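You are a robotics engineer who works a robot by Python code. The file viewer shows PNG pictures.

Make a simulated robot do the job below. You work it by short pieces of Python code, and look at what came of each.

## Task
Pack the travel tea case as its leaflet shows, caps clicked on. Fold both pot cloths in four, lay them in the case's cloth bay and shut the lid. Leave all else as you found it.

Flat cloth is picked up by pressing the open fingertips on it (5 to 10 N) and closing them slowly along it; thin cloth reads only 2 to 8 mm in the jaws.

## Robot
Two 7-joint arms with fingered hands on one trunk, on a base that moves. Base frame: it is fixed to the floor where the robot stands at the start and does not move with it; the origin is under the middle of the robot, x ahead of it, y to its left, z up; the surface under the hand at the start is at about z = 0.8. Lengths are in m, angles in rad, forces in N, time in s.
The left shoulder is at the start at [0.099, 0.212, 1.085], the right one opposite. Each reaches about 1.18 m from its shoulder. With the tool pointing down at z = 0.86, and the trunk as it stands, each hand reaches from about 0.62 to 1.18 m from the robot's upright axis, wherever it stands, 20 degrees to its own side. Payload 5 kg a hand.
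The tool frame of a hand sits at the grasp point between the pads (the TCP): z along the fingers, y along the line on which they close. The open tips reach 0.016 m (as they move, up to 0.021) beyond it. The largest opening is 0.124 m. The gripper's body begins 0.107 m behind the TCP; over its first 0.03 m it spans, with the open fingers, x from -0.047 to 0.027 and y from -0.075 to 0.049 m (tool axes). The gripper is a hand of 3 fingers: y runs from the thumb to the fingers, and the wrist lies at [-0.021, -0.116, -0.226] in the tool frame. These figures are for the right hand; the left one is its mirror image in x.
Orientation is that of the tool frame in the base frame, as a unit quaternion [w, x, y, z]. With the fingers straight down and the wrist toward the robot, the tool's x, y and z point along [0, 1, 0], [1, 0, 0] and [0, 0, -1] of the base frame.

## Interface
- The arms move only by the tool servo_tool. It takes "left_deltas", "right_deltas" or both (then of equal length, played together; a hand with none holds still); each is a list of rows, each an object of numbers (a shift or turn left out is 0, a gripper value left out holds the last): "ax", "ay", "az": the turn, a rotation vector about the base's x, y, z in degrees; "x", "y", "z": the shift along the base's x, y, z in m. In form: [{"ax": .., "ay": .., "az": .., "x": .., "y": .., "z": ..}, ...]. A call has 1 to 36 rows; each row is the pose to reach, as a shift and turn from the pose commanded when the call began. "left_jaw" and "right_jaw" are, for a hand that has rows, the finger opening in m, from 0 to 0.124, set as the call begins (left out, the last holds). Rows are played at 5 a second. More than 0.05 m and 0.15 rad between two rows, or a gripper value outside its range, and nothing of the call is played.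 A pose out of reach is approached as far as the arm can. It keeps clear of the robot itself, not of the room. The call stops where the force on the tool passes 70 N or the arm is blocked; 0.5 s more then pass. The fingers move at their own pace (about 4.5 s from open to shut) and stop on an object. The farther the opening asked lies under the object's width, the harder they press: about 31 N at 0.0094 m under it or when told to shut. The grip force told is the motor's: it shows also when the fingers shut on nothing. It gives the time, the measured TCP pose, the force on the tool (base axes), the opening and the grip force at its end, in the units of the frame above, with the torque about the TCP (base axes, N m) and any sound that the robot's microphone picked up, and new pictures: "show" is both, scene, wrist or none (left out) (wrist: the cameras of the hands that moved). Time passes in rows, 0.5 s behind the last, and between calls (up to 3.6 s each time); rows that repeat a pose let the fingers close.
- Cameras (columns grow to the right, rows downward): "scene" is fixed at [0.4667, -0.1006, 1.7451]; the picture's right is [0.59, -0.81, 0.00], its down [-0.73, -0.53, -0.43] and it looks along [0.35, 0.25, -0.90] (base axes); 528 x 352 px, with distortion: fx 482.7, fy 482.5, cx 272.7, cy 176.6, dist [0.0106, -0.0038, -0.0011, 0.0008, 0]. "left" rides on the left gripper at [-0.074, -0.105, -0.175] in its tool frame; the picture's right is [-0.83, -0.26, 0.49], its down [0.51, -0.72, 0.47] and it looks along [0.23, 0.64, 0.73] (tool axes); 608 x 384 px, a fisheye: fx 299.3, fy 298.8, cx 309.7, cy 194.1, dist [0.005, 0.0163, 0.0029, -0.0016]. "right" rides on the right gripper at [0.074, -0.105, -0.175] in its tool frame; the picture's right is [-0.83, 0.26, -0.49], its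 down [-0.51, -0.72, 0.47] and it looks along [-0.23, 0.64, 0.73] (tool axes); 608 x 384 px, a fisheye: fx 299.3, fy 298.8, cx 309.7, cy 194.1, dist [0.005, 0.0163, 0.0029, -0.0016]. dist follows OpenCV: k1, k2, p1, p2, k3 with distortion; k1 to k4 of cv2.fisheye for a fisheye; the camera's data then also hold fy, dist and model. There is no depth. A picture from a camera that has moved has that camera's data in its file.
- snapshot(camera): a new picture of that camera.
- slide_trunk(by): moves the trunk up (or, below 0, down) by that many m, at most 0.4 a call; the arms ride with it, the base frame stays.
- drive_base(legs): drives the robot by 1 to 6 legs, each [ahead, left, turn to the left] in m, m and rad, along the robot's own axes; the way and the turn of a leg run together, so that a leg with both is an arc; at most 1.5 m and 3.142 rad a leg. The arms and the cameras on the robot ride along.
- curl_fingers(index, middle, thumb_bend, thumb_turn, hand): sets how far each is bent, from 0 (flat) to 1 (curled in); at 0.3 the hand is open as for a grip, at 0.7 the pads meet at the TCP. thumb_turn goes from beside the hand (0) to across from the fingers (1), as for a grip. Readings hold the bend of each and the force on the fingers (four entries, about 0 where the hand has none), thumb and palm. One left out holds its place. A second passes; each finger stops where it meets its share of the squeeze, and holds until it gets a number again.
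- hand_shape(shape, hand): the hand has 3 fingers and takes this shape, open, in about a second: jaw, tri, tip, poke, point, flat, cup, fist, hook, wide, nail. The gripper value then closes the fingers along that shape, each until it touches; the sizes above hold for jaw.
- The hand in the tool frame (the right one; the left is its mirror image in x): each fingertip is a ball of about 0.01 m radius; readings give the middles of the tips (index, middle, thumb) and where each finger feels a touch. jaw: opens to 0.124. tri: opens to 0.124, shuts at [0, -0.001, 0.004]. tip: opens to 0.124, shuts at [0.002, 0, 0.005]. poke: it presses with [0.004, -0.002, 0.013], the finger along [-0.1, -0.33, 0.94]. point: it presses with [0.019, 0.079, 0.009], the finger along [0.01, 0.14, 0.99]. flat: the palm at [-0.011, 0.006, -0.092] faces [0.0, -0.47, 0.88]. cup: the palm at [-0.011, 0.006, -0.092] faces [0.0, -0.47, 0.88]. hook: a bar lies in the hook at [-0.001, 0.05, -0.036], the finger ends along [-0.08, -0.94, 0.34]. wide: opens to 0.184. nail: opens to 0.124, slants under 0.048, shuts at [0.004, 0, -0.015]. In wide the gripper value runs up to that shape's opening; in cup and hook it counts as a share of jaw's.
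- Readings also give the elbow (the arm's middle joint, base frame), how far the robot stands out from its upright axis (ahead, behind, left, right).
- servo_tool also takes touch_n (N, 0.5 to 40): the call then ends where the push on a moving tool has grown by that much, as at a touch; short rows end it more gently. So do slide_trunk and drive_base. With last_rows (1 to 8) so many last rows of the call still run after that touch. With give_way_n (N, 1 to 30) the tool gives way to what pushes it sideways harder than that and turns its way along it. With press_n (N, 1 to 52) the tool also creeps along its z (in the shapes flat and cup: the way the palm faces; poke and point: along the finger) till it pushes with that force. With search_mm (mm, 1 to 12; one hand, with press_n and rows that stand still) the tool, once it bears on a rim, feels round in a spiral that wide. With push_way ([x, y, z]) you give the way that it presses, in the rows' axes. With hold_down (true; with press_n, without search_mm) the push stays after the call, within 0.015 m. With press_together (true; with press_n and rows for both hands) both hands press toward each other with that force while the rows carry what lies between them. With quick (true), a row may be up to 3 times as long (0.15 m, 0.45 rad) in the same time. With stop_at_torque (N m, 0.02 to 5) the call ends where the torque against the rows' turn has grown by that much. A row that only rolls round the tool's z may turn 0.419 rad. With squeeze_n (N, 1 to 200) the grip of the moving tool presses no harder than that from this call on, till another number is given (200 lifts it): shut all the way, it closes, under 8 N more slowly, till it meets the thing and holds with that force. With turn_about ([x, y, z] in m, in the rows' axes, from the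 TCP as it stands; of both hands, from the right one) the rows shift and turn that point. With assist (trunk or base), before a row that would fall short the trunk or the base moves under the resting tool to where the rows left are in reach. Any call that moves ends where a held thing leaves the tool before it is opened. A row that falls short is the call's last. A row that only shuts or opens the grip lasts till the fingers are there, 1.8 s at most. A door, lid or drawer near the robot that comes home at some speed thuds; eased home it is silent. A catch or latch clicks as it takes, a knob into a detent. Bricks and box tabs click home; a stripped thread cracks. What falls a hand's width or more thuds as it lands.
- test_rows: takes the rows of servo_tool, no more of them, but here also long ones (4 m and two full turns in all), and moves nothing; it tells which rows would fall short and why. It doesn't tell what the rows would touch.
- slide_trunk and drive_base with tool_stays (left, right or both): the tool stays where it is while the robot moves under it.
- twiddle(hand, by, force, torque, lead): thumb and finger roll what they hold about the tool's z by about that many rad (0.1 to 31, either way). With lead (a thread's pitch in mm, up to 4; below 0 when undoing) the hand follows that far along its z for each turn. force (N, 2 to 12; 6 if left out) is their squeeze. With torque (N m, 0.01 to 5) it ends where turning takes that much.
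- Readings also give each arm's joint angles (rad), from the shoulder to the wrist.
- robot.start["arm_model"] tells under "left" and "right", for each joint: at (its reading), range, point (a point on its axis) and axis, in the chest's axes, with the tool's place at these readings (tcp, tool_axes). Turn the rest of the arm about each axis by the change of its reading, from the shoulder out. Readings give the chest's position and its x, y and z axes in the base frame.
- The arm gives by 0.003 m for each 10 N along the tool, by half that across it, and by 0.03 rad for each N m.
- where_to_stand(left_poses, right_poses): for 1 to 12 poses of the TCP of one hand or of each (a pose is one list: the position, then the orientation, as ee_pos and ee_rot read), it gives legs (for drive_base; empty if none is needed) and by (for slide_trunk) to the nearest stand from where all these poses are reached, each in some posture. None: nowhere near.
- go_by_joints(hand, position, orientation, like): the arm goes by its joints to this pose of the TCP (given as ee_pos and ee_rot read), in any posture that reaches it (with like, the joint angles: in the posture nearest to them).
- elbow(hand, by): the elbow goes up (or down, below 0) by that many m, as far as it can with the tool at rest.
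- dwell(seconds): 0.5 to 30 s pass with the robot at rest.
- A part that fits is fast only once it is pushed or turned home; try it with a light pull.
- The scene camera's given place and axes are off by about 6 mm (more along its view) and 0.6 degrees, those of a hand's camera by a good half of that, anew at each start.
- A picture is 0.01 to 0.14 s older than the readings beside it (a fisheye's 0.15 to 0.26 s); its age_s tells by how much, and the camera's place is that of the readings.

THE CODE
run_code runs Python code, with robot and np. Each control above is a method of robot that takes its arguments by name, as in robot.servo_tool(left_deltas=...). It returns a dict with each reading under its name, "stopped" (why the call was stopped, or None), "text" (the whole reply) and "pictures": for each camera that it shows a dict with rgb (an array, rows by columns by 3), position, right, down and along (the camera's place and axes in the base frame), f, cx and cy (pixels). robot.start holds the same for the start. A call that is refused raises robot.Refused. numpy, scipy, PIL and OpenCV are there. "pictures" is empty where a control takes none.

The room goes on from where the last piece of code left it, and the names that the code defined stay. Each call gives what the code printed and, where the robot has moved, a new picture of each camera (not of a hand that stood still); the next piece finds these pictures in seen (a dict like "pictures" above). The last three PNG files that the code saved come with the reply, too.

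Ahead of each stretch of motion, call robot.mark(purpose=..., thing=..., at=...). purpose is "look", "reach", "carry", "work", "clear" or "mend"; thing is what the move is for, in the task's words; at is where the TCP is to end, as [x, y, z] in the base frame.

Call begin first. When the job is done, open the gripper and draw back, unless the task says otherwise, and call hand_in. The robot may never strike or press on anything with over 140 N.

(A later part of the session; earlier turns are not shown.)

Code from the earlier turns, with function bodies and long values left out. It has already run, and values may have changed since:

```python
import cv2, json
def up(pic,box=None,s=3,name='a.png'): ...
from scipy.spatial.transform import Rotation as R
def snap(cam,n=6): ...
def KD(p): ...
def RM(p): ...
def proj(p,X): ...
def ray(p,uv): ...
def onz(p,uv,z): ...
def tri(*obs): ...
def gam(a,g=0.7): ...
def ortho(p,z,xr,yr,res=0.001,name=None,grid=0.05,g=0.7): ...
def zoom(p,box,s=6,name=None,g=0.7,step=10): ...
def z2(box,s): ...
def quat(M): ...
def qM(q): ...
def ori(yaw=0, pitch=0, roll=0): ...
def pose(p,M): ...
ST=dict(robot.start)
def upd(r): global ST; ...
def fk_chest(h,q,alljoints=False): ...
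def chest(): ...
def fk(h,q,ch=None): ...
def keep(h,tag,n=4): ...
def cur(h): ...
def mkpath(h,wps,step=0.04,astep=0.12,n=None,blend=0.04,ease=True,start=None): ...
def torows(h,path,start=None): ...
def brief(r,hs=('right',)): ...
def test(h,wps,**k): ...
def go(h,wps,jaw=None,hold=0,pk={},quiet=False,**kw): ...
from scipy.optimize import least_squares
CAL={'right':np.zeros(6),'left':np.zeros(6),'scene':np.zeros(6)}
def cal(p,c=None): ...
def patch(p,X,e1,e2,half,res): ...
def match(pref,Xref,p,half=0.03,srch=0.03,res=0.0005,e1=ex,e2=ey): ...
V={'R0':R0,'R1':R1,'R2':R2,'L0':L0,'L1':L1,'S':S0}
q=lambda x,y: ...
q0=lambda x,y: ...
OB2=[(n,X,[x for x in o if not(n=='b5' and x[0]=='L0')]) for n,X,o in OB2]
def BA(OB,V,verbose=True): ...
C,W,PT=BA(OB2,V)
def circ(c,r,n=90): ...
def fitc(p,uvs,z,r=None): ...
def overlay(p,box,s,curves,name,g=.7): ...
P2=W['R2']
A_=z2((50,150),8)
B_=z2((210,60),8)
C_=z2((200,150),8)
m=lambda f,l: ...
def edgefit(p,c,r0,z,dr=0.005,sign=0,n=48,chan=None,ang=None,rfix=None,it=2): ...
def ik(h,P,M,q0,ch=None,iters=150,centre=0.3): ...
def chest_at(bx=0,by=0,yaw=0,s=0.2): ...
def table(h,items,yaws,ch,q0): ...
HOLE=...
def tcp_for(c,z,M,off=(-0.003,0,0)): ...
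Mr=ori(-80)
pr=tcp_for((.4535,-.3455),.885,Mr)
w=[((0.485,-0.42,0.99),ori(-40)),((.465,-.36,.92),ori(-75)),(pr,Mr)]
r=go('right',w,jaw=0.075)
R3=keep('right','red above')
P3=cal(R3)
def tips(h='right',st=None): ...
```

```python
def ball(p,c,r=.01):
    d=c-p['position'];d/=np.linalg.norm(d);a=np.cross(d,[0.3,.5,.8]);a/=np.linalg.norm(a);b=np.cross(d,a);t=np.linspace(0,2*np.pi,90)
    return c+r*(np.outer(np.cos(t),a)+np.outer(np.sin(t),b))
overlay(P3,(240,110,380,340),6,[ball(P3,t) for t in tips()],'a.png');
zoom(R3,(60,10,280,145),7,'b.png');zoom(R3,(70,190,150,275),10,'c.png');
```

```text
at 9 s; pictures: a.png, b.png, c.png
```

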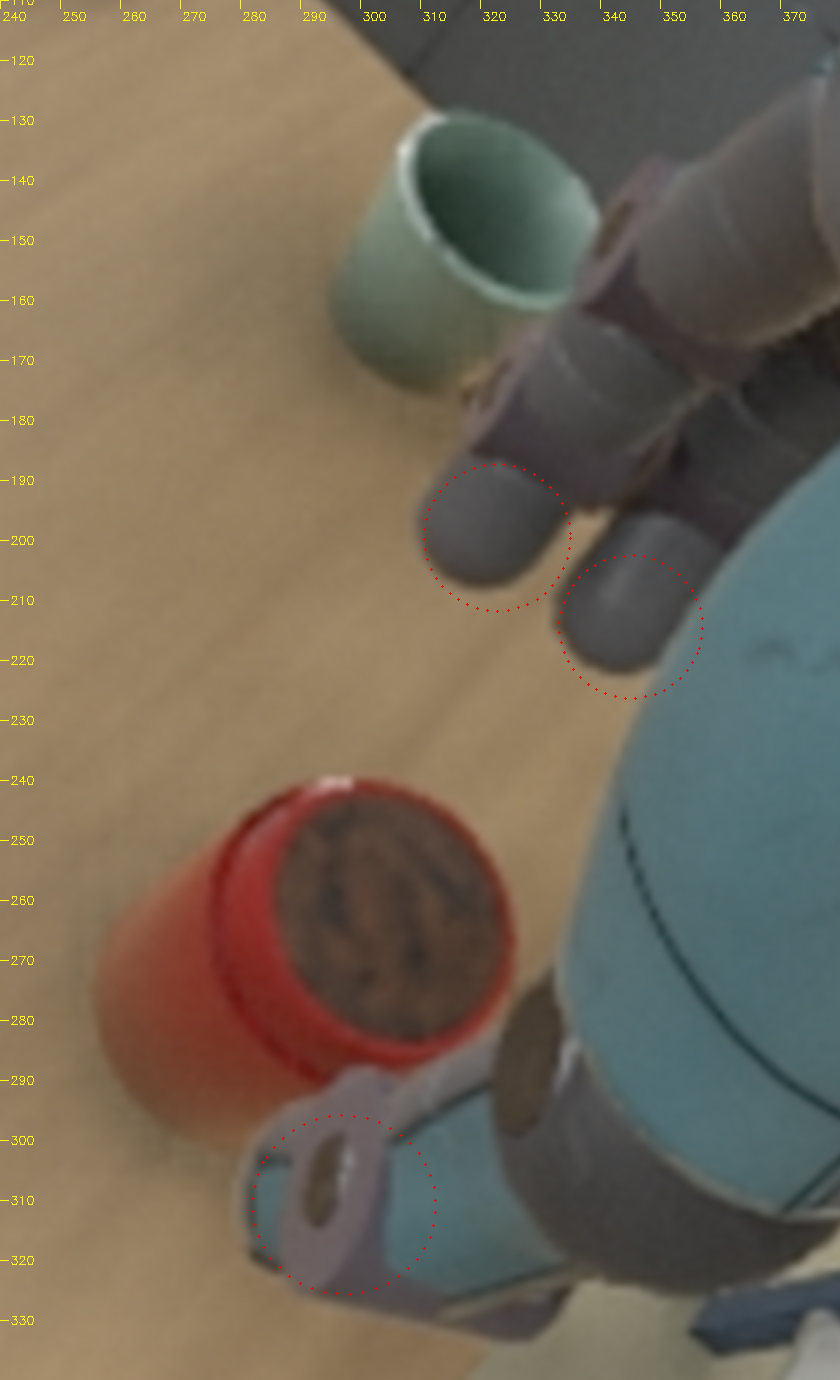

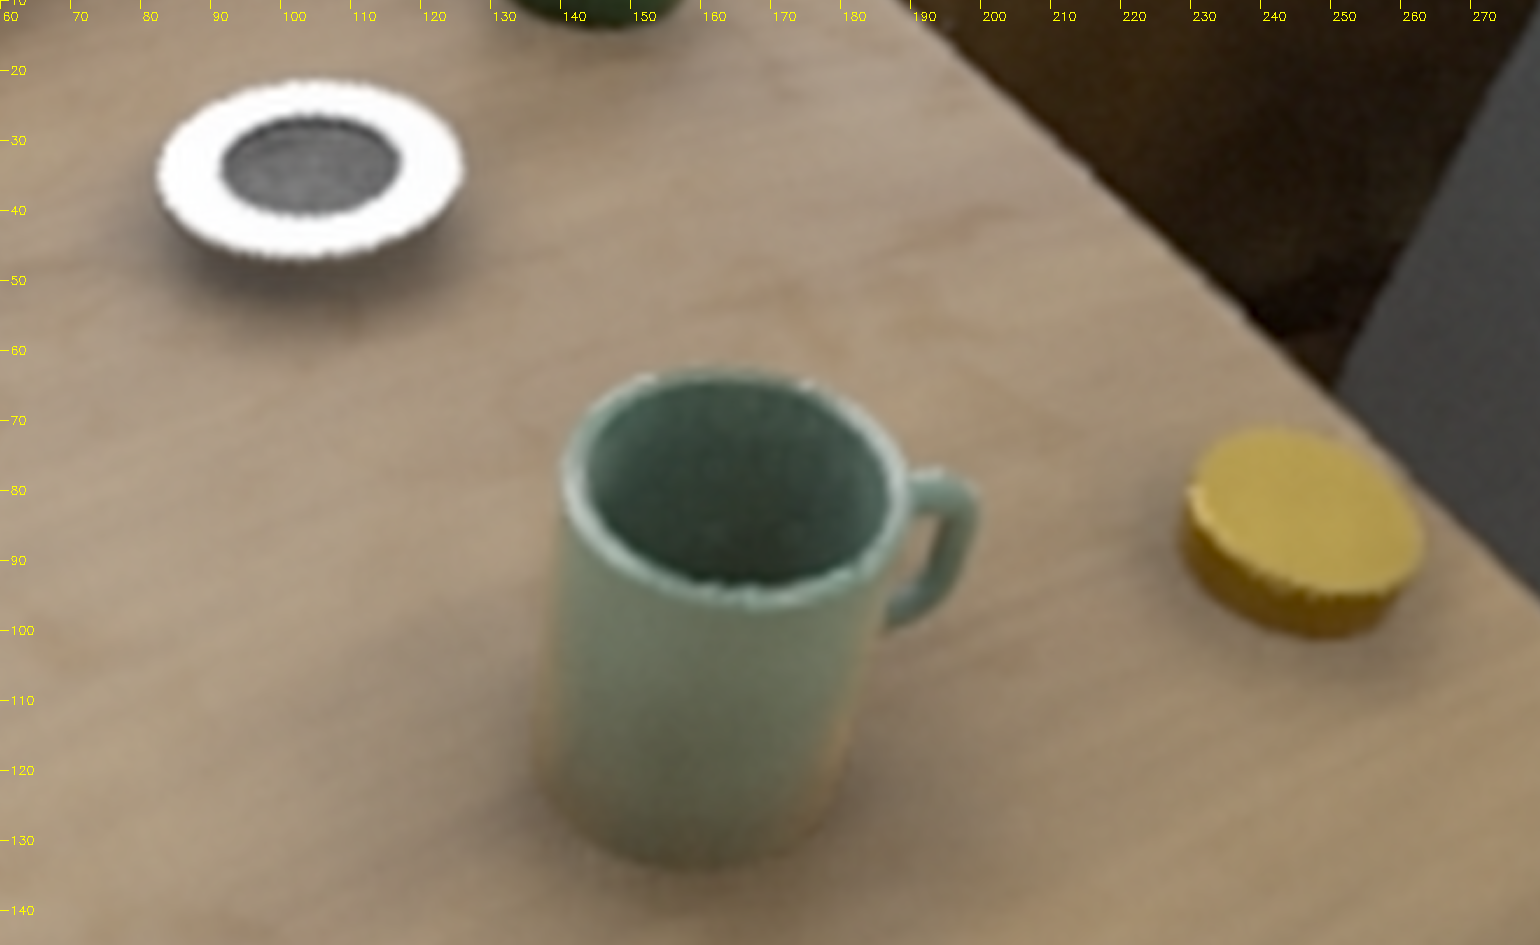

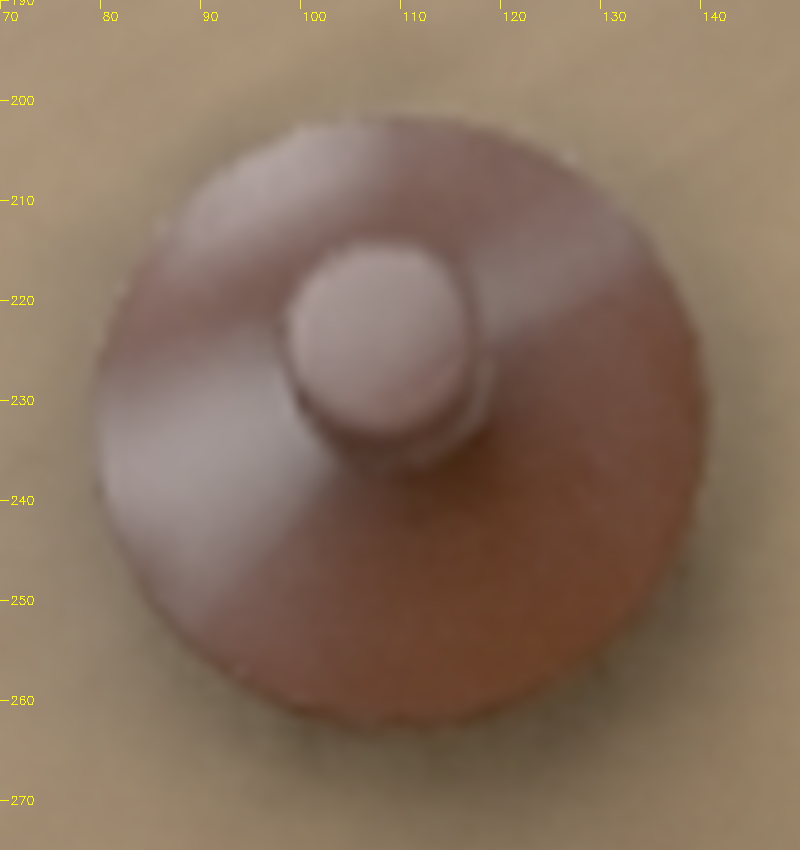

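```python
V['R3']=R3
def cobs(p,uvs,z,refine=None):
    c,r,e=fitc(p,uvs,z)
    if refine: c,r,e=edgefit(p,c,r,z,**refine)
    return proj(p,c)[0]
D_=z2((240,110),6);E_=z2((60,10),7);G_=z2((70,190),10)
new={
'red_top':[('R2',cobs(P2,m(A_,[(778,1020),(805,952),(875,920),(950,950),(985,1030),(960,1100),(890,1130),(810,1095)]),.847)),('R3',cobs(P3,m(D_,[(274,895),(298,822),(360,795),(440,815),(495,875),(510,950),(480,1015),(415,1043),(335,1015)]),.847))],
'strainer':[('R2',cobs(P2,m(B_,[(447,635),(480,607),(540,628),(562,680),(525,708),(468,682)]),.803)),('R3',cobs(P3,m(E_,[(220,167),(255,127),(315,114),(375,128),(402,162),(370,202),(308,217),(245,203)]),.803)),('R1',np.array(z2((260,200),10)(490,880)))],
'pitcher':[('R2',cobs(P2,m(B_,[(167,920),(195,868),(250,849),(325,880),(363,958),(335,1013),(275,1032),(200,992)]),.85)),('R3',cobs(P3,m(E_,[(584,470),(625,403),(720,374),(835,412),(892,495),(850,563),(750,588),(635,548)]),.85))],
'knob':[('R2',np.array(A_(849,273))),('R3',np.array(G_(379,337))),('R0',np.array(z2((215,290),7)(245,365)))],
'potlid':[('R2',cobs(P2,m(A_,[(717,315),(750,238),(835,201),(930,228),(972,320),(935,402),(850,436),(755,398)]),.80)),('R3',cobs(P3,m(G_,[(95,440),(170,215),(390,113),(620,205),(710,420),(620,640),(400,730),(185,645)]),.80)),('R0',cobs(W['R0'],m(z2((215,290),7),[(97,362),(130,272),(205,240),(300,275),(335,365),(300,448),(220,483),(130,448)]),.80))],
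'cupB':[('R2',cobs(P2,m(C_,[(396,1120),(425,1047),(500,1014),(590,1050),(630,1145),(600,1225),(520,1256),(430,1210)]),.835)),('R3',cobs(P3,m(D_,[(397,165),(415,122),(460,108),(540,140),(595,205),(575,300),(540,310),(470,290),(420,240)]),.835))],
}
OB3=[o for o in OB2 if o[0] not in('bc','caseFR','cap2','cap1')]
new['cap2']=[('R2',cobs(P2,m(C_,[(645,670),(668,605),(725,581),(800,612),(836,695),(810,758),(755,777),(680,742)]),.803)),('R3',cobs(P3,m(E_,[(1190,490),(1215,445),(1275,428),(1370,460),(1424,535),(1400,582),(1335,597),(1240,565)]),.803)),('R0',np.array(z2((215,290),7)(1126,565)))]
new['cap1']=[('S',np.array([486.4,256.3])),('R1',np.array(z2((260,200),10)(208,190))),('R2',np.array(B_(231,149)))]
for n,o in new.items():
    X,_=tri(*[(cal(V[k]),u) for k,u in o]);OB3.append((n,X,o))
TIPOBS=[('R3',0,(320,197.7)),('R3',1,(343.2,212))]
def BA(OB,V,verbose=True,show=None):
    keys=[k for k in V if V[k]['cam']!='scene'];nk=len(keys)
    def cams(x):
        C={'right':x[0:6],'left':x[6:12],'scene':x[12:18]};out={}
        for k,p in V.items():
            cc=C[p['cam']].copy()
            if k in keys: i=keys.index(k);cc=cc+x[18+6*i:24+6*i]
            out[k]=cal(p,cc)
        return C,out
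    n0=18+6*nk
    IDX={k:[(i,u) for i,(n,X,o) in enumerate(OB) for kk,u in o if kk==k] for k in V}
    def res(x):
        C,W=cams(x);Xs=x[n0:].reshape(-1,3);r=[]
        for k in W:
            idx=IDX[k]
            if idx: r.append(((proj(W[k],Xs[[i for i,u in idx]])-np.array([u for i,u in idx]))/0.4).ravel())
        for k,i,u in TIPOBS:
            p=V[k];X=p['ee'][0]+p['ee'][1]@p['tips'][i];r.append((proj(cal(p,C[p['cam']]),X)[0]-u)/0.6)
        sg=np.r_[[.005]*3,[.003]*3,[.005]*3,[.003]*3,[.009]*3,[.005,.005,.009]]
        r.append(x[:18]/sg);r.append(x[18:n0]/np.tile([.003]*3+[.0018]*3,nk))
        return np.concatenate(r)
    x0=np.r_[np.zeros(n0),np.array([X for n,X,o in OB]).ravel()]
    s=least_squares(res,x0,loss='soft_l1',f_scale=2,x_scale=.003)
    C,W=cams(s.x);Xs=s.x[n0:].reshape(-1,3)
    if verbose:
        for k in C:print(k,np.degrees(C[k][:3]).round(2),(C[k][3:]*1000).round(1))
        for i,k in enumerate(keys):print(k,np.degrees(s.x[18+6*i:21+6*i]).round(2),(s.x[21+6*i:24+6*i]*1000).round(1))
        for (n,X,o),Y in zip(OB,Xs):
            if show is None or n in show:print(n,Y.round(4),[(k,float(np.linalg.norm(proj(W[k],Y)[0]-u).round(1))) for k,u in o])
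    return C,W,{n:Y for (n,X,o),Y in zip(OB,Xs)}
C,W,PT=BA(OB3,V,show=list(new)+['green','red','pitch','pot','c1','c4','CLOTHS','b1','p1','cupR'])
for k in C: CAL[k]=C[k]
P3=cal(R3)
print(fitc(P3,m(D_,[(274,895),(298,822),(360,795),(440,815),(495,875),(510,950),(480,1015),(415,1043),(335,1015)]),PT['red_top'][2]))
for z in(.788,.792):print(fitc(P3,m(D_,[(105,930),(93,990),(110,1060),(165,1120),(230,1152)]),z,.0225))
for z in(.834,.838):print(fitc(P3,m(D_,[(250,815),(215,870),(212,940),(245,1020),(315,1082)]),z))
```

```text
right [0.28 0.13 0.45] [-3.1  2.9 -0.7]
left [-0.13 -0.05 -0.11] [ 1.2 -0.6 -1.1]
scene [-0.25 -0.63 -0.3 ] [11.8 -1.9 -7.8]
R0 [-0.06  0.06  0.05] [ 0.9  0.7 -0. ]
R1 [ 0.16 -0.04 -0.02] [-1.9 -0.2 -0.4]
R2 [-0.09 -0.06  0.01] [-0.1 -1.3 -1.2]
L0 [-0.1   0.19 -0.12] [ 1.7 -0.3  0.2]
L1 [ 0.05 -0.21  0.08] [-1.2  0.1 -0.6]
R3 [0.05 0.12 0.12] [-0.8  0.5  1.4]
green [0.6484 0.0721 0.8141] [('S', 0.2), ('R0', 0.1), ('R1', 0.2), ('R2', 0.1)]
red [0.5597 0.0836 0.814 ] [('S', 0.2), ('R0', 0.1), ('R1', 0.1)]
pitch [0.6527 0.1618 0.8132] [('S', 0.2), ('R0', 0.2), ('R1', 0.4), ('L1', 0.2)]
pot [0.6636 0.2629 0.8118] [('S', 0.5), ('R1', 0.6), ('L0', 0.1), ('L1', 0.3)]
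c1 [0.5765 0.3124 0.8142] [('S', 0.1), ('L0', 0.1), ('L1', 0.0)]
c4 [0.5477 0.1423 0.8149] [('S', 0.1), ('R1', 0.1)]
CLOTHS [ 0.6426 -0.0599  0.8012] [('S', 0.0), ('R0', 0.1), ('R1', 0.2), ('R2', 0.1)]
b1 [0.6762 0.4626 0.7936] [('S', 0.1), ('L0', 0.2), ('L1', 0.2)]
p1 [1.0138 0.4366 0.7919] [('S', 0.1), ('L0', 0.1), ('L1', 0.2)]
cupR [ 0.8549 -0.3352  0.8378] [('S', 0.2), ('R0', 0.2), ('R1', 0.8), ('R2', 0.1)]
red_top [ 0.4505 -0.3475  0.8549] [('R2', 0.3), ('R3', 0.2)]
strainer [ 0.8123 -0.4398  0.8076] [('R2', 0.1), ('R3', 0.3), ('R1', 0.5)]
pitcher [ 0.6568 -0.4043  0.8562] [('R2', 0.1), ('R3', 0.1)]
knob [ 0.5936 -0.2784  0.8221] [('R2', 0.2), ('R3', 0.4), ('R0', 0.5)]
potlid [ 0.5946 -0.2791  0.803 ] [('R2', 0.1), ('R3', 0.2), ('R0', 0.3)]
cupB [ 0.494  -0.4966  0.8383] [('R2', 0.3), ('R3', 0.2)]
cap2 [ 0.6237 -0.5314  0.8094] [('R2', 0.2), ('R3', 0.1), ('R0', 0.0)]
cap1 [ 0.9542 -0.3036  0.8071] [('S', 0.2), ('R1', 0.1), ('R2', 0.2)]
(array([ 0.4496, -0.3486,  0.8549]), np.float64(0.0181), np.float64(0.4))
(array([ 0.4483, -0.353 ,  0.788 ]), 0.0225, np.float64(1.5))
(array([ 0.449 , -0.3514,  0.792 ]), 0.0225, np.float64(1.4))
(array([ 0.4463, -0.3551,  0.834 ]), np.float64(0.0244), np.float64(0.2))
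(array([ 0.4474, -0.3528,  0.838 ]), np.float64(0.024), np.float64(0.2))
at 9 s; pictures: none, as the robot has not moved
```

```python
for k in HOLE:
    HOLE[k]=tuple(np.array(HOLE[k])+[-.002,-.003])
pg=tcp_for((.4497,-.3487),.836,Mr)
r=go('right',[(pg+[0,0,.025],Mr),(pg,Mr)],jaw=0.062,pk=dict(step=.02,blend=.01))
r=go('right',[(pg,Mr)],jaw=0.0,hold=3,squeeze_n=12)
print(r['right_fingertips'])
R4=keep('right','red held');P4=cal(R4)
zoom(R4,(240,170,380,330),7,'a.png');
```

```text
t 10.2 stopped: None
  right pos [0.4526, -0.348, 0.8358] rot [-0.002, 0.996, 0.087, -0.001] F [-0.1, 0.0, 0.0] T [0.02, -0.02, 0.01] w 0.0618 grip 0.1 ff [0.1, 0.0, 0.0, 0.0, 0.0, 0.1] q [1.422, 1.166, -1.576, 2.367, -2.403, 1.943, -0.52]
  > right joints allow a turn about the tool's z of: [4.014, -1.92]
t 11.4 stopped: None
  right pos [0.4528, -0.348, 0.8359] rot [0.001, 0.996, 0.087, 0.001] F [0.4, -0.1, 0.5] T [0.01, 0.06, -0.03] w 0.0387 grip 7.2 ff [0.1, 1.0, 0.0, 0.0, 1.2, 0.0] q [1.421, 1.162, -1.578, 2.368, -2.412, 1.95, -0.517]
  > left_mean force: [-0.07, -0.02, 0.02]
  > right_mean force: [0.33, 0.05, 0.23]
  > right_touch: [-, [-0.0116, 0.0192, 0.0047], [-0.0011, -0.024, 0.0046]]
  > right joints allow a turn about the tool's z of: [4.014, -1.92]
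[[0.009, 0.0284, 0.0048], [-0.0153, 0.0274, 0.0043], [-0.0002, -0.0339, 0.0042]]
at 11 s; pictures: scene, right, a.png
```

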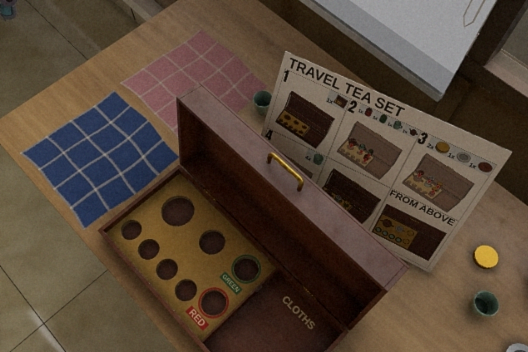

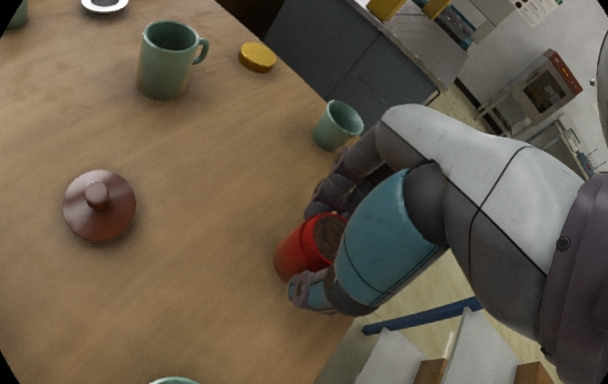

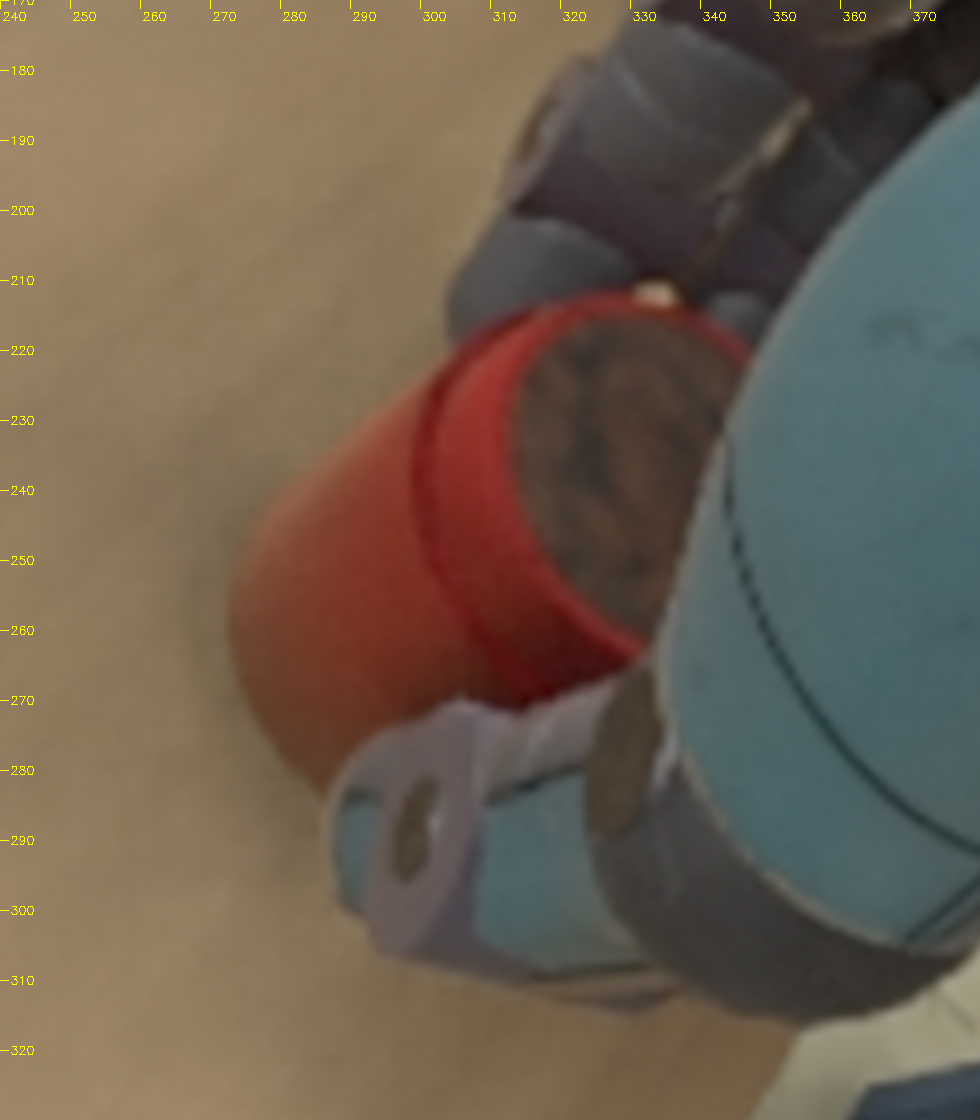

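```python
r=robot.snapshot(camera='right');print(r['text']);print(r.keys())
```

```text
taken
dict_keys(['stopped', 'text', 'taken', 'pictures'])
at 11 s; pictures: none, as the robot has not moved
```

```python
robot.mark(purpose='carry',thing='red tea caddy',at=[0.56,0.085,0.84])
Mp=ori(-25)
pp=tcp_for(HOLE['red'],.868,Mp,(-.003,-.002,0))
w=[(pg+[0.004,0,.068],Mr),((.56,-.17,.925),ori(-65)),(pp+[0,0,.04],Mp),(pp,Mp)]
t=test('right',w,step=.035,blend=.03)
if 'every row' in t['text']:
    r=go('right',w,pk=dict(step=.035,blend=.03),hold=1)
    print(r['right_fingertips'],r.get('right_touch'))
    R5=keep('right','red over hole');P5=cal(R5);S2=keep('scene','red over hole')
    overlay(P5,(120,60,400,384),4.5,[circ((*HOLE[k],.814),rr) for k,rr in(('red',.0237),('green',.0237),('pitch',.0263),('c4',.0213),('c3',.0213),('pot',.0343))],'a.png');
```

```text
19 every row is in reach
right fingertips at the last pose, as now bent (base frame): [[0.593, 0.082, 0.863], [0.581, 0.061, 0.863], [0.532, 0.1, 0.864]]
t 15.8 stopped: None
  right pos [0.5621, 0.0857, 0.8683] rot [0.001, 0.843, 0.537, -0.003] F [0.2, -0.1, -0.5] T [0.02, 0.03, 0.0] w 0.0362 grip 12.6 ff [7.4, 3.4, 0.1, 0.0, 10.2, 0.0] q [1.99, 0.208, -2.025, 2.042, -2.231, 1.63, -0.75]
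  > right_touch: [[0.0066, 0.021, 0.0047], [-0.0119, 0.0207, 0.0045], [-0.0006, -0.023, 0.0039]]
  > right joints allow a turn about the tool's z of: [4.363, -2.094]
[[0.0074, 0.0281, 0.0049], [-0.0163, 0.0271, 0.0051], [-0.0006, -0.0304, 0.0032]] [[0.0066, 0.021, 0.0047], [-0.0119, 0.0207, 0.0045], [-0.0006, -0.023, 0.0039]]
at 16 s; pictures: scene, right, a.png
```

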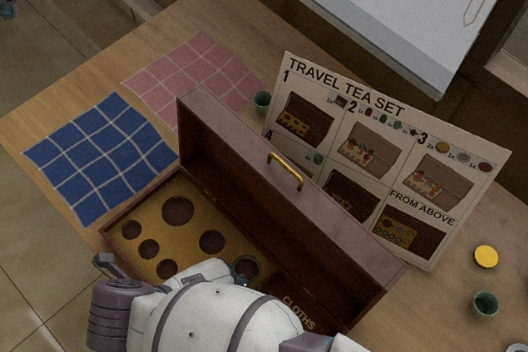

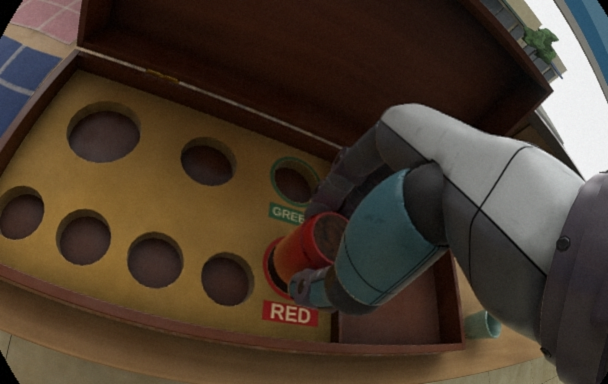

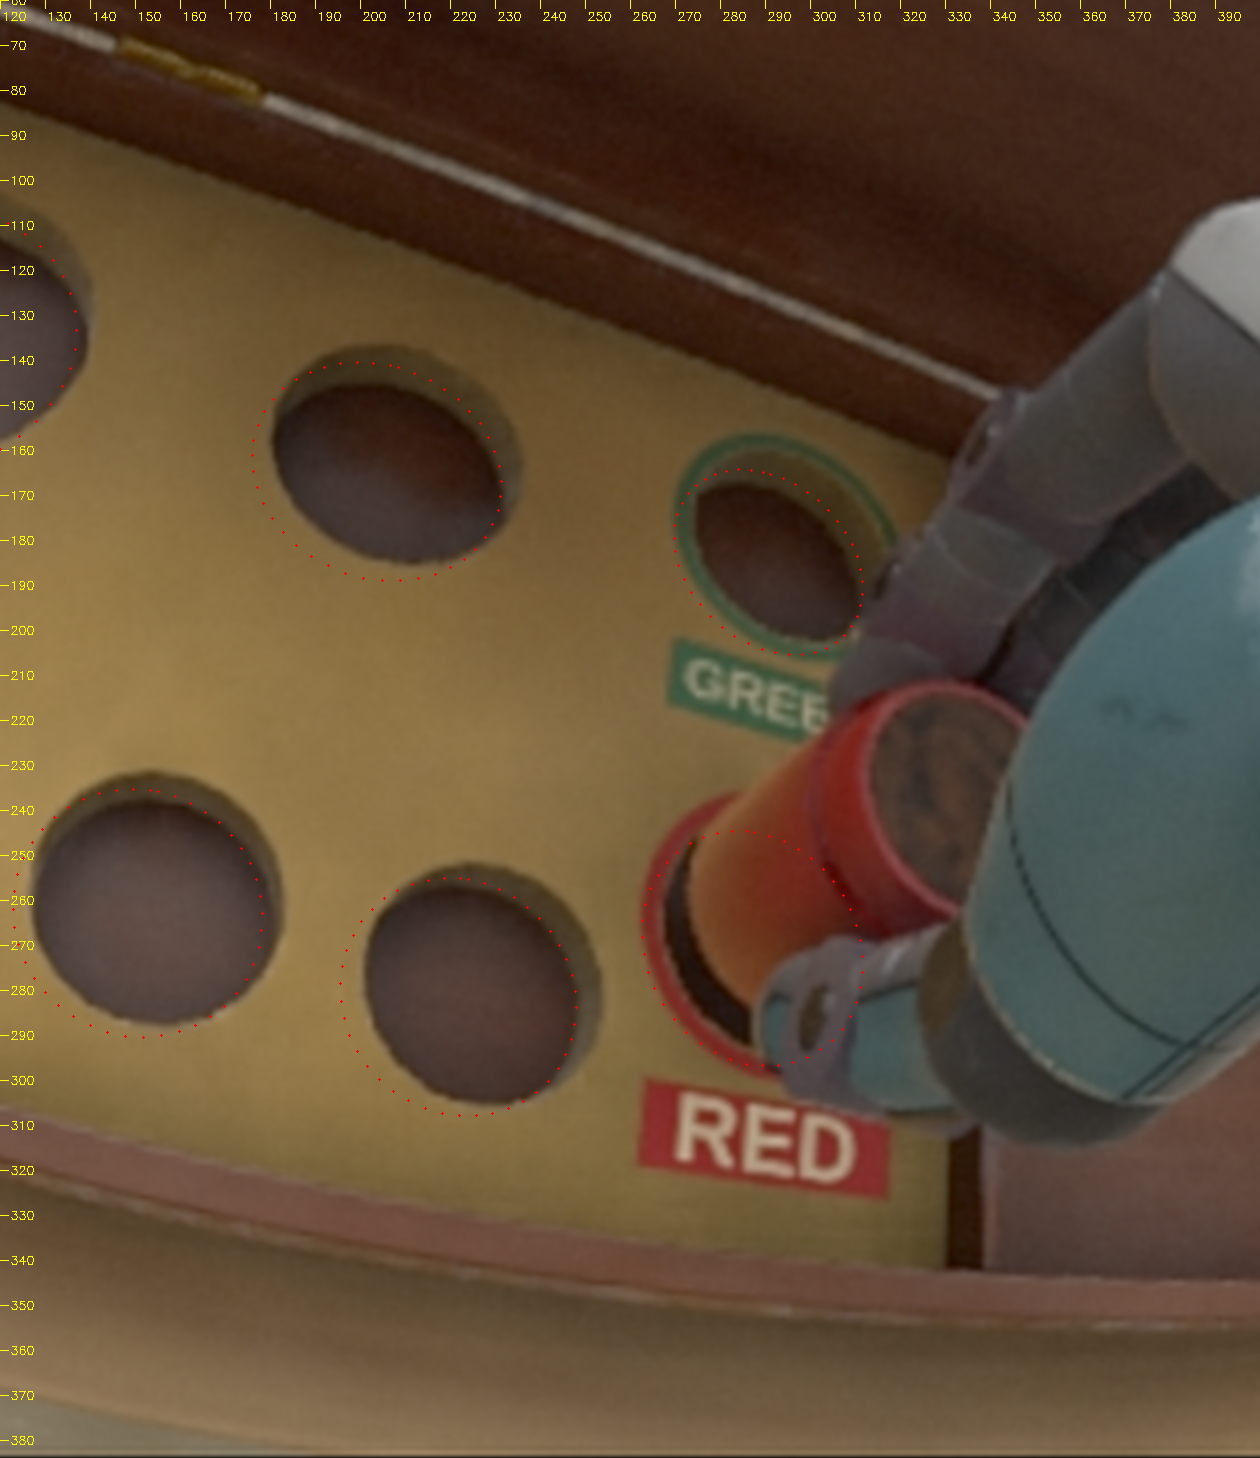

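```python
from scipy.ndimage import gaussian_filter1d
HR={'green':.0237,'red':.0237,'pitch':.0263,'pot':.0343,'c1':.0213,'c2':.0213,'c3':.0213,'c4':.0213}
ZI=.814
def casefit(p,names,x0=(0,0,0),dr=(.005,.002,.0012),verbose=True,mask=None):
    """pose of the insert as this picture sees it: returns f(xyz in map)->xyz told"""
    c0=np.array([.6,.18,ZI]);src=p['rgbf'].astype(np.float32)
    x=np.r_[x0,0,0,0.]
    T=lambda x,X:(np.array(X)-c0)@R.from_rotvec(x[3:]).as_matrix().T+c0+x[:3]
    for d in dr:
        obs=[]
        for nm in names:
            t=np.linspace(0,2*np.pi,40,endpoint=False);rs=np.arange(-d-.001,d+.001,.0001)+HR[nm]
            X=np.stack([HOLE[nm][0]+np.outer(np.cos(t),rs),HOLE[nm][1]+np.outer(np.sin(t),rs),np.full((40,len(rs)),ZI)],-1)
            uv=proj(p,T(x,X.reshape(-1,3))).reshape(40,-1,2).astype(np.float32)
            I=cv2.remap(src,uv[...,0],uv[...,1],cv2.INTER_CUBIC)
            G=gaussian_filter1d(I,4,axis=1,order=1,mode='nearest')[...,:2].sum(2)
            G[:,:8]=0;G[:,-8:]=0
            for i in range(40):
                g=G[i];pk=[j for j in range(9,len(g)-9) if g[j]>g[j-1] and g[j]>=g[j+1] and g[j]>max(.5,.3*g.max())]
                if not pk:continue
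                u=uv[i,pk[-1]]
                if 2<u[0]<605 and 2<u[1]<381 and (mask is None or mask(u)):obs.append((nm,u))
        D=ray(p,[u for n,u in obs]);cen=np.array([HOLE[n] for n,u in obs]);rr=np.array([HR[n] for n,u in obs])
        def res(x):
            Rm=R.from_rotvec(x[3:]).as_matrix();o=Rm.T@(p['position']-c0-x[:3])+c0;dd=D@Rm
            X=o+dd*((ZI-o[2])/dd[:,2])[:,None]
            return np.r_[(np.linalg.norm(X[:,:2]-cen,axis=1)-rr)/.0003,x[3:]/.004]
        s=least_squares(res,x,loss='cauchy',x_scale=.001);x=s.x
    if verbose:print('casefit mm',(x[:3]*1000).round(1),'deg',np.degrees(x[3:]).round(2),'n',len(obs),'med',np.median(np.abs(s.fun)).round(2))
    return lambda X:T(x,X)
Tc=casefit(P5,['pitch','pot','c2','c3','c4','c1'],(.002,-.004,0))
hr=Tc([*HOLE['red'],ZI]);print('red hole',hr)
H_=z2((120,60),4.5)
print('direct',fitc(P5,m(H_,[(690,845),(668,880),(664,930),(680,980),(715,1025),(750,1045)]),hr[2],.0237))
pe,Me=cur('right')
tp=tips()
print('tips',tp)
# caddy from three tips
s=least_squares(lambda x:np.linalg.norm(tp[:,:2]-x[:2],axis=1)-x[2],np.r_[pe[:2],.03]);print('from tips',s.x)
for dz in(.017,.019,.021):print('tea',edgefit(P5,s.x,.0181,pe[2]+dz,.002,ang=(40,200)))
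overlay(P5,(180,130,380,330),7,[Tc(circ((*HOLE[k],ZI),HR[k])) for k in HR]+[circ((*s.x[:2],pe[2]+.019),.0181),circ((*s.x[:2],pe[2]+.008),.0225),circ((*s.x[:2],pe[2]-.039),.0225)],'a.png');
```

```text
casefit mm [ 1.3 -3.   5.5] deg [-0.15  0.02  0.01] n 229 med 0.72
red hole [0.56116181 0.08067742 0.81972103]
direct (array([0.5613, 0.0816, 0.8197]), 0.0237, np.float64(0.2))
tips [[0.59067447 0.08050439 0.86331147]
 [0.57974982 0.05944782 0.86325848]
 [0.53428305 0.09799057 0.86515049]]
from tips [0.56048162 0.08280689 0.03028051]
tea (array([0.5631, 0.0805, 0.8853]), 0.0194, 0.44)
tea (array([0.5623, 0.0799, 0.8873]), 0.0211, 0.3)
tea (array([0.5622, 0.0847, 0.8893]), 0.0177, 0.16)
at 16 s; pictures: a.png
```

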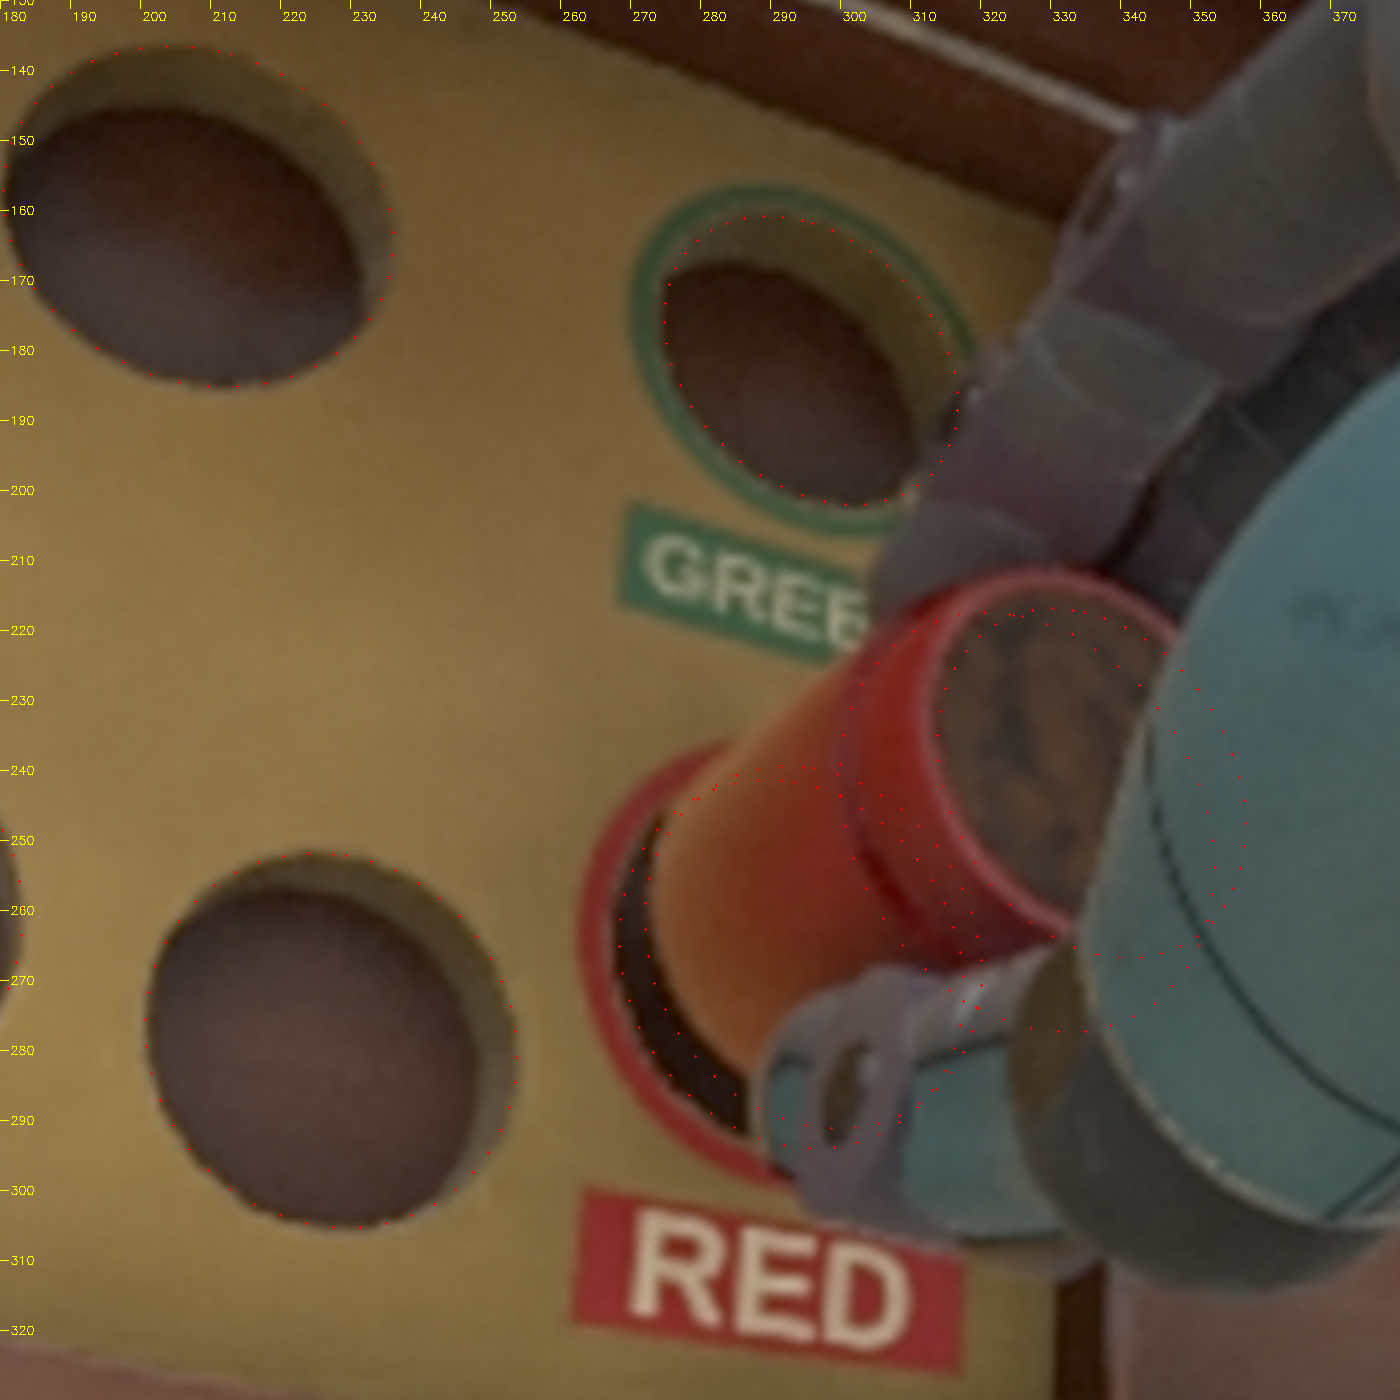

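```python
I_=z2((180,130),7)
base=m(I_,[(662,830),(652,890),(672,970),(712,1026),(755,1058)])
for dz in(-.041,-.039,-.037,-.035):print(dz,fitc(P5,base,pe[2]+dz,.022),fitc(P5,base,pe[2]+dz))
tea=m(I_,[(1172,640),(1110,597),(1050,586),(980,605),(940,670),(935,750),(965,830),(1020,890),(1075,920)])
for dz in(.017,.019,.021):print(dz,fitc(P5,tea,pe[2]+dz))
# silhouette line of the body
d=ray(P5,m(I_,[(700,785),(830,670)]));n=np.cross(d[0],d[1]);n/=np.linalg.norm(n);print(n, n@(np.array([.5615,.0835,.85])-P5['position']))
```

```text
-0.041 (array([0.5658, 0.0811, 0.8273]), 0.022, np.float64(0.2)) (array([0.5654, 0.0821, 0.8273]), np.float64(0.021), np.float64(0.0))
-0.039 (array([0.5652, 0.082 , 0.8293]), 0.022, np.float64(0.2)) (array([0.5648, 0.0833, 0.8293]), np.float64(0.0208), np.float64(0.0))
-0.037 (array([0.5647, 0.0829, 0.8313]), 0.022, np.float64(0.2)) (array([0.5641, 0.0844, 0.8313]), np.float64(0.0206), np.float64(0.0))
-0.035 (array([0.5641, 0.0838, 0.8333]), 0.022, np.float64(0.2)) (array([0.5635, 0.0855, 0.8333]), np.float64(0.0204), np.float64(0.0))
0.017 (array([0.5641, 0.0814, 0.8853]), np.float64(0.0184), np.float64(0.3))
0.019 (array([0.5632, 0.0829, 0.8873]), np.float64(0.0181), np.float64(0.3))
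0.021 (array([0.5623, 0.0845, 0.8893]), np.float64(0.0179), np.float64(0.3))
[-0.74485135 -0.66654336  0.03027231] 0.02285068295864739
at 16 s; pictures: none, as the robot has not moved
```

```python
pe,Me=cur('right');p1=pe+[-.001,-.0023,-.005]
r=go('right',[(p1,Mp),((p1[0],p1[1],.838),Mp)],pk=dict(step=.005,blend=0,ease=False),touch_n=4)
R6=keep('right','red in');zoom(R6,(180,130,380,330),5,'a.png');
```

```text
t 17.9 stopped: stopped in row 7 (right hand): the force on the tool changed by as much as was asked; the commanded pose now lies on the row's line, as far along as the tool got
  right pos [0.5615, 0.0835, 0.8434] rot [0.001, 0.843, 0.537, 0.002] F [0.2, -0.2, 1.0] T [0.03, 0.04, 0.0] w 0.0358 grip 11.5 ff [7.4, 3.5, 0.0, 0.1, 10.4, 0.0] q [1.957, 0.202, -2.054, 2.026, -2.276, 1.614, -0.731]
  > right_touch: [[0.0061, 0.0212, 0.0047], [-0.012, 0.0202, 0.0055], [-0.0022, -0.0234, 0.0039]]
  > right joints allow a turn about the tool's z of: [4.363, -2.094]
  > stopped in row 7 (right hand): the force on the tool changed by as much as was asked; the commanded pose now lies on the row's line, as far along as the tool got
at 18 s; pictures: scene, right, a.png
```

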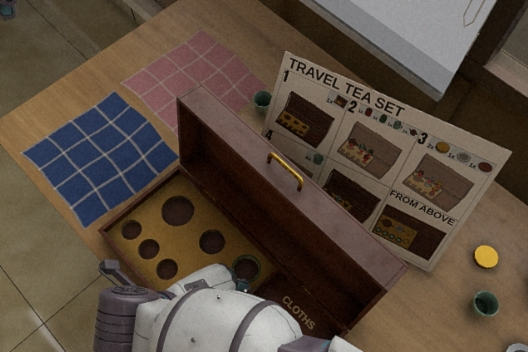

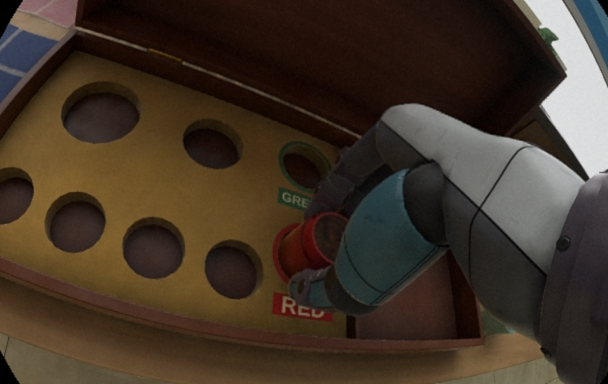

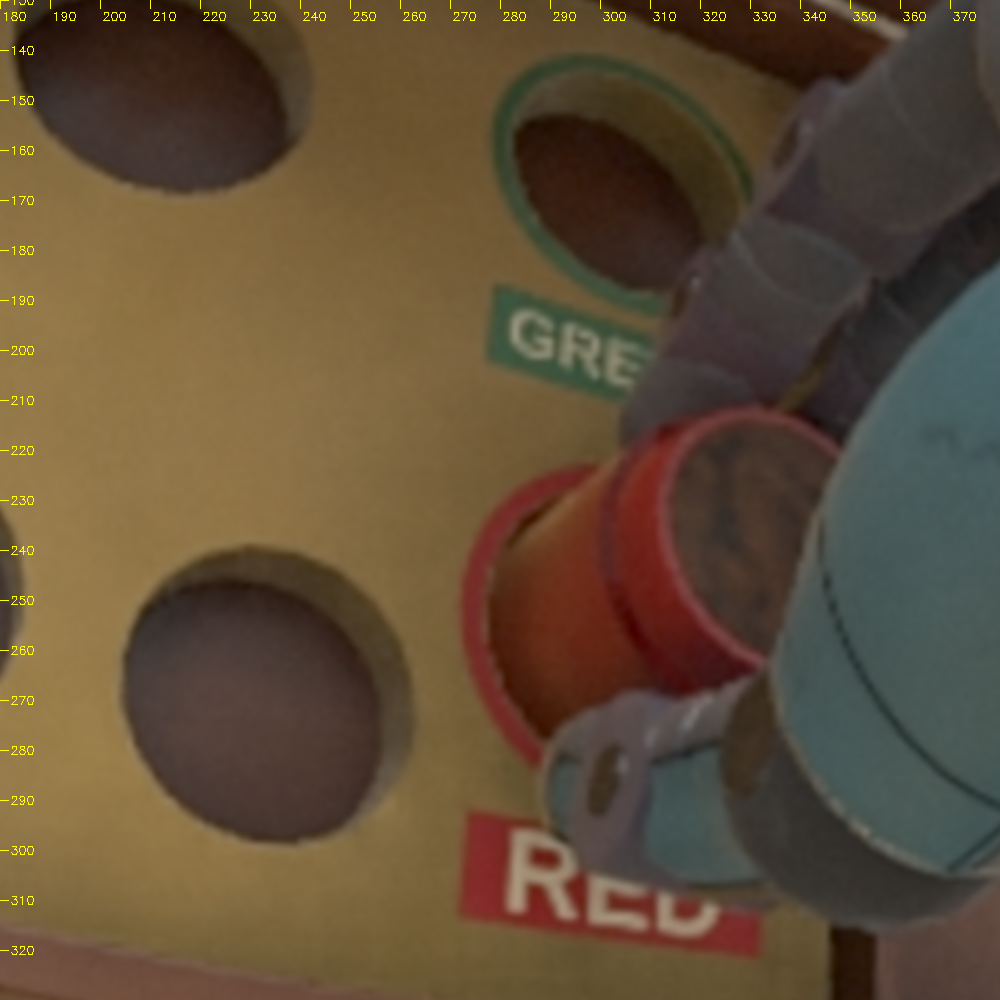

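```python
Tc6=casefit(cal(R6),['pitch','pot','c2','c3','c4'],(.001,-.003,.005))
print(Tc6([*HOLE['red'],ZI]))
def release(h,jaw,n=3,**kw):
    p,M=cur(h);return go(h,[(p,M)],jaw=jaw,hold=n-1,quiet=True,**kw)
robot.mark(purpose='clear',thing='red tea caddy',at=[0.56,0.084,0.9])
release('right',.07,2)
pe,Me=cur('right');Mg=ori(-35)
pg=tcp_for((.855,-.546),.89,Mg)
w=[(pe+[0,0,.075],Mp),((.6,-.25,.94),ori(-35)),((.8,-.5,.94),Mg),(pg,Mg)]
t=test('right',w,step=.045,blend=.04)
if 'every row' in t['text']:
    robot.mark(purpose='reach',thing='green tea caddy',at=[.856,-.546,.836])
    r=go('right',w,pk=dict(step=.045,blend=.04),hold=1)
    R7=keep('right','green above');P7=cal(R7);S3=keep('scene','red in')
    overlay(P7,(220,170,380,340),6,[circ((.855,-.546,.855),.0181),circ((.855,-.546,.797),.022)],'a.png');zoom(R7,(0,0,300,250),5,'b.png',step=20)
```

```text
casefit mm [ 2.1 -2.7  6.3] deg [-0.24  0.11  0.01] n 199 med 0.68
[0.56188335 0.0810281  0.82078907]
21 every row is in reach
right fingertips at the last pose, as now bent (base frame): [[0.899, -0.562, 0.885], [0.884, -0.582, 0.885], [0.819, -0.518, 0.886]]
t 24.3 stopped: None
  right pos [0.8566, -0.5439, 0.89] rot [-0.002, 0.888, 0.46, 0.0] F [0.1, 0.0, 0.2] T [0.01, 0.03, 0.0] w 0.0682 grip 0.1 ff [0.0, 0.0, 0.1, 0.0, 0.1, 0.1] q [2.063, 0.97, -2.103, 1.342, -2.098, 0.853, -1.815]
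  > right joints allow a turn about the tool's z of: [1.745, -0.698]
at 24 s; pictures: scene, right, a.png, b.png
```

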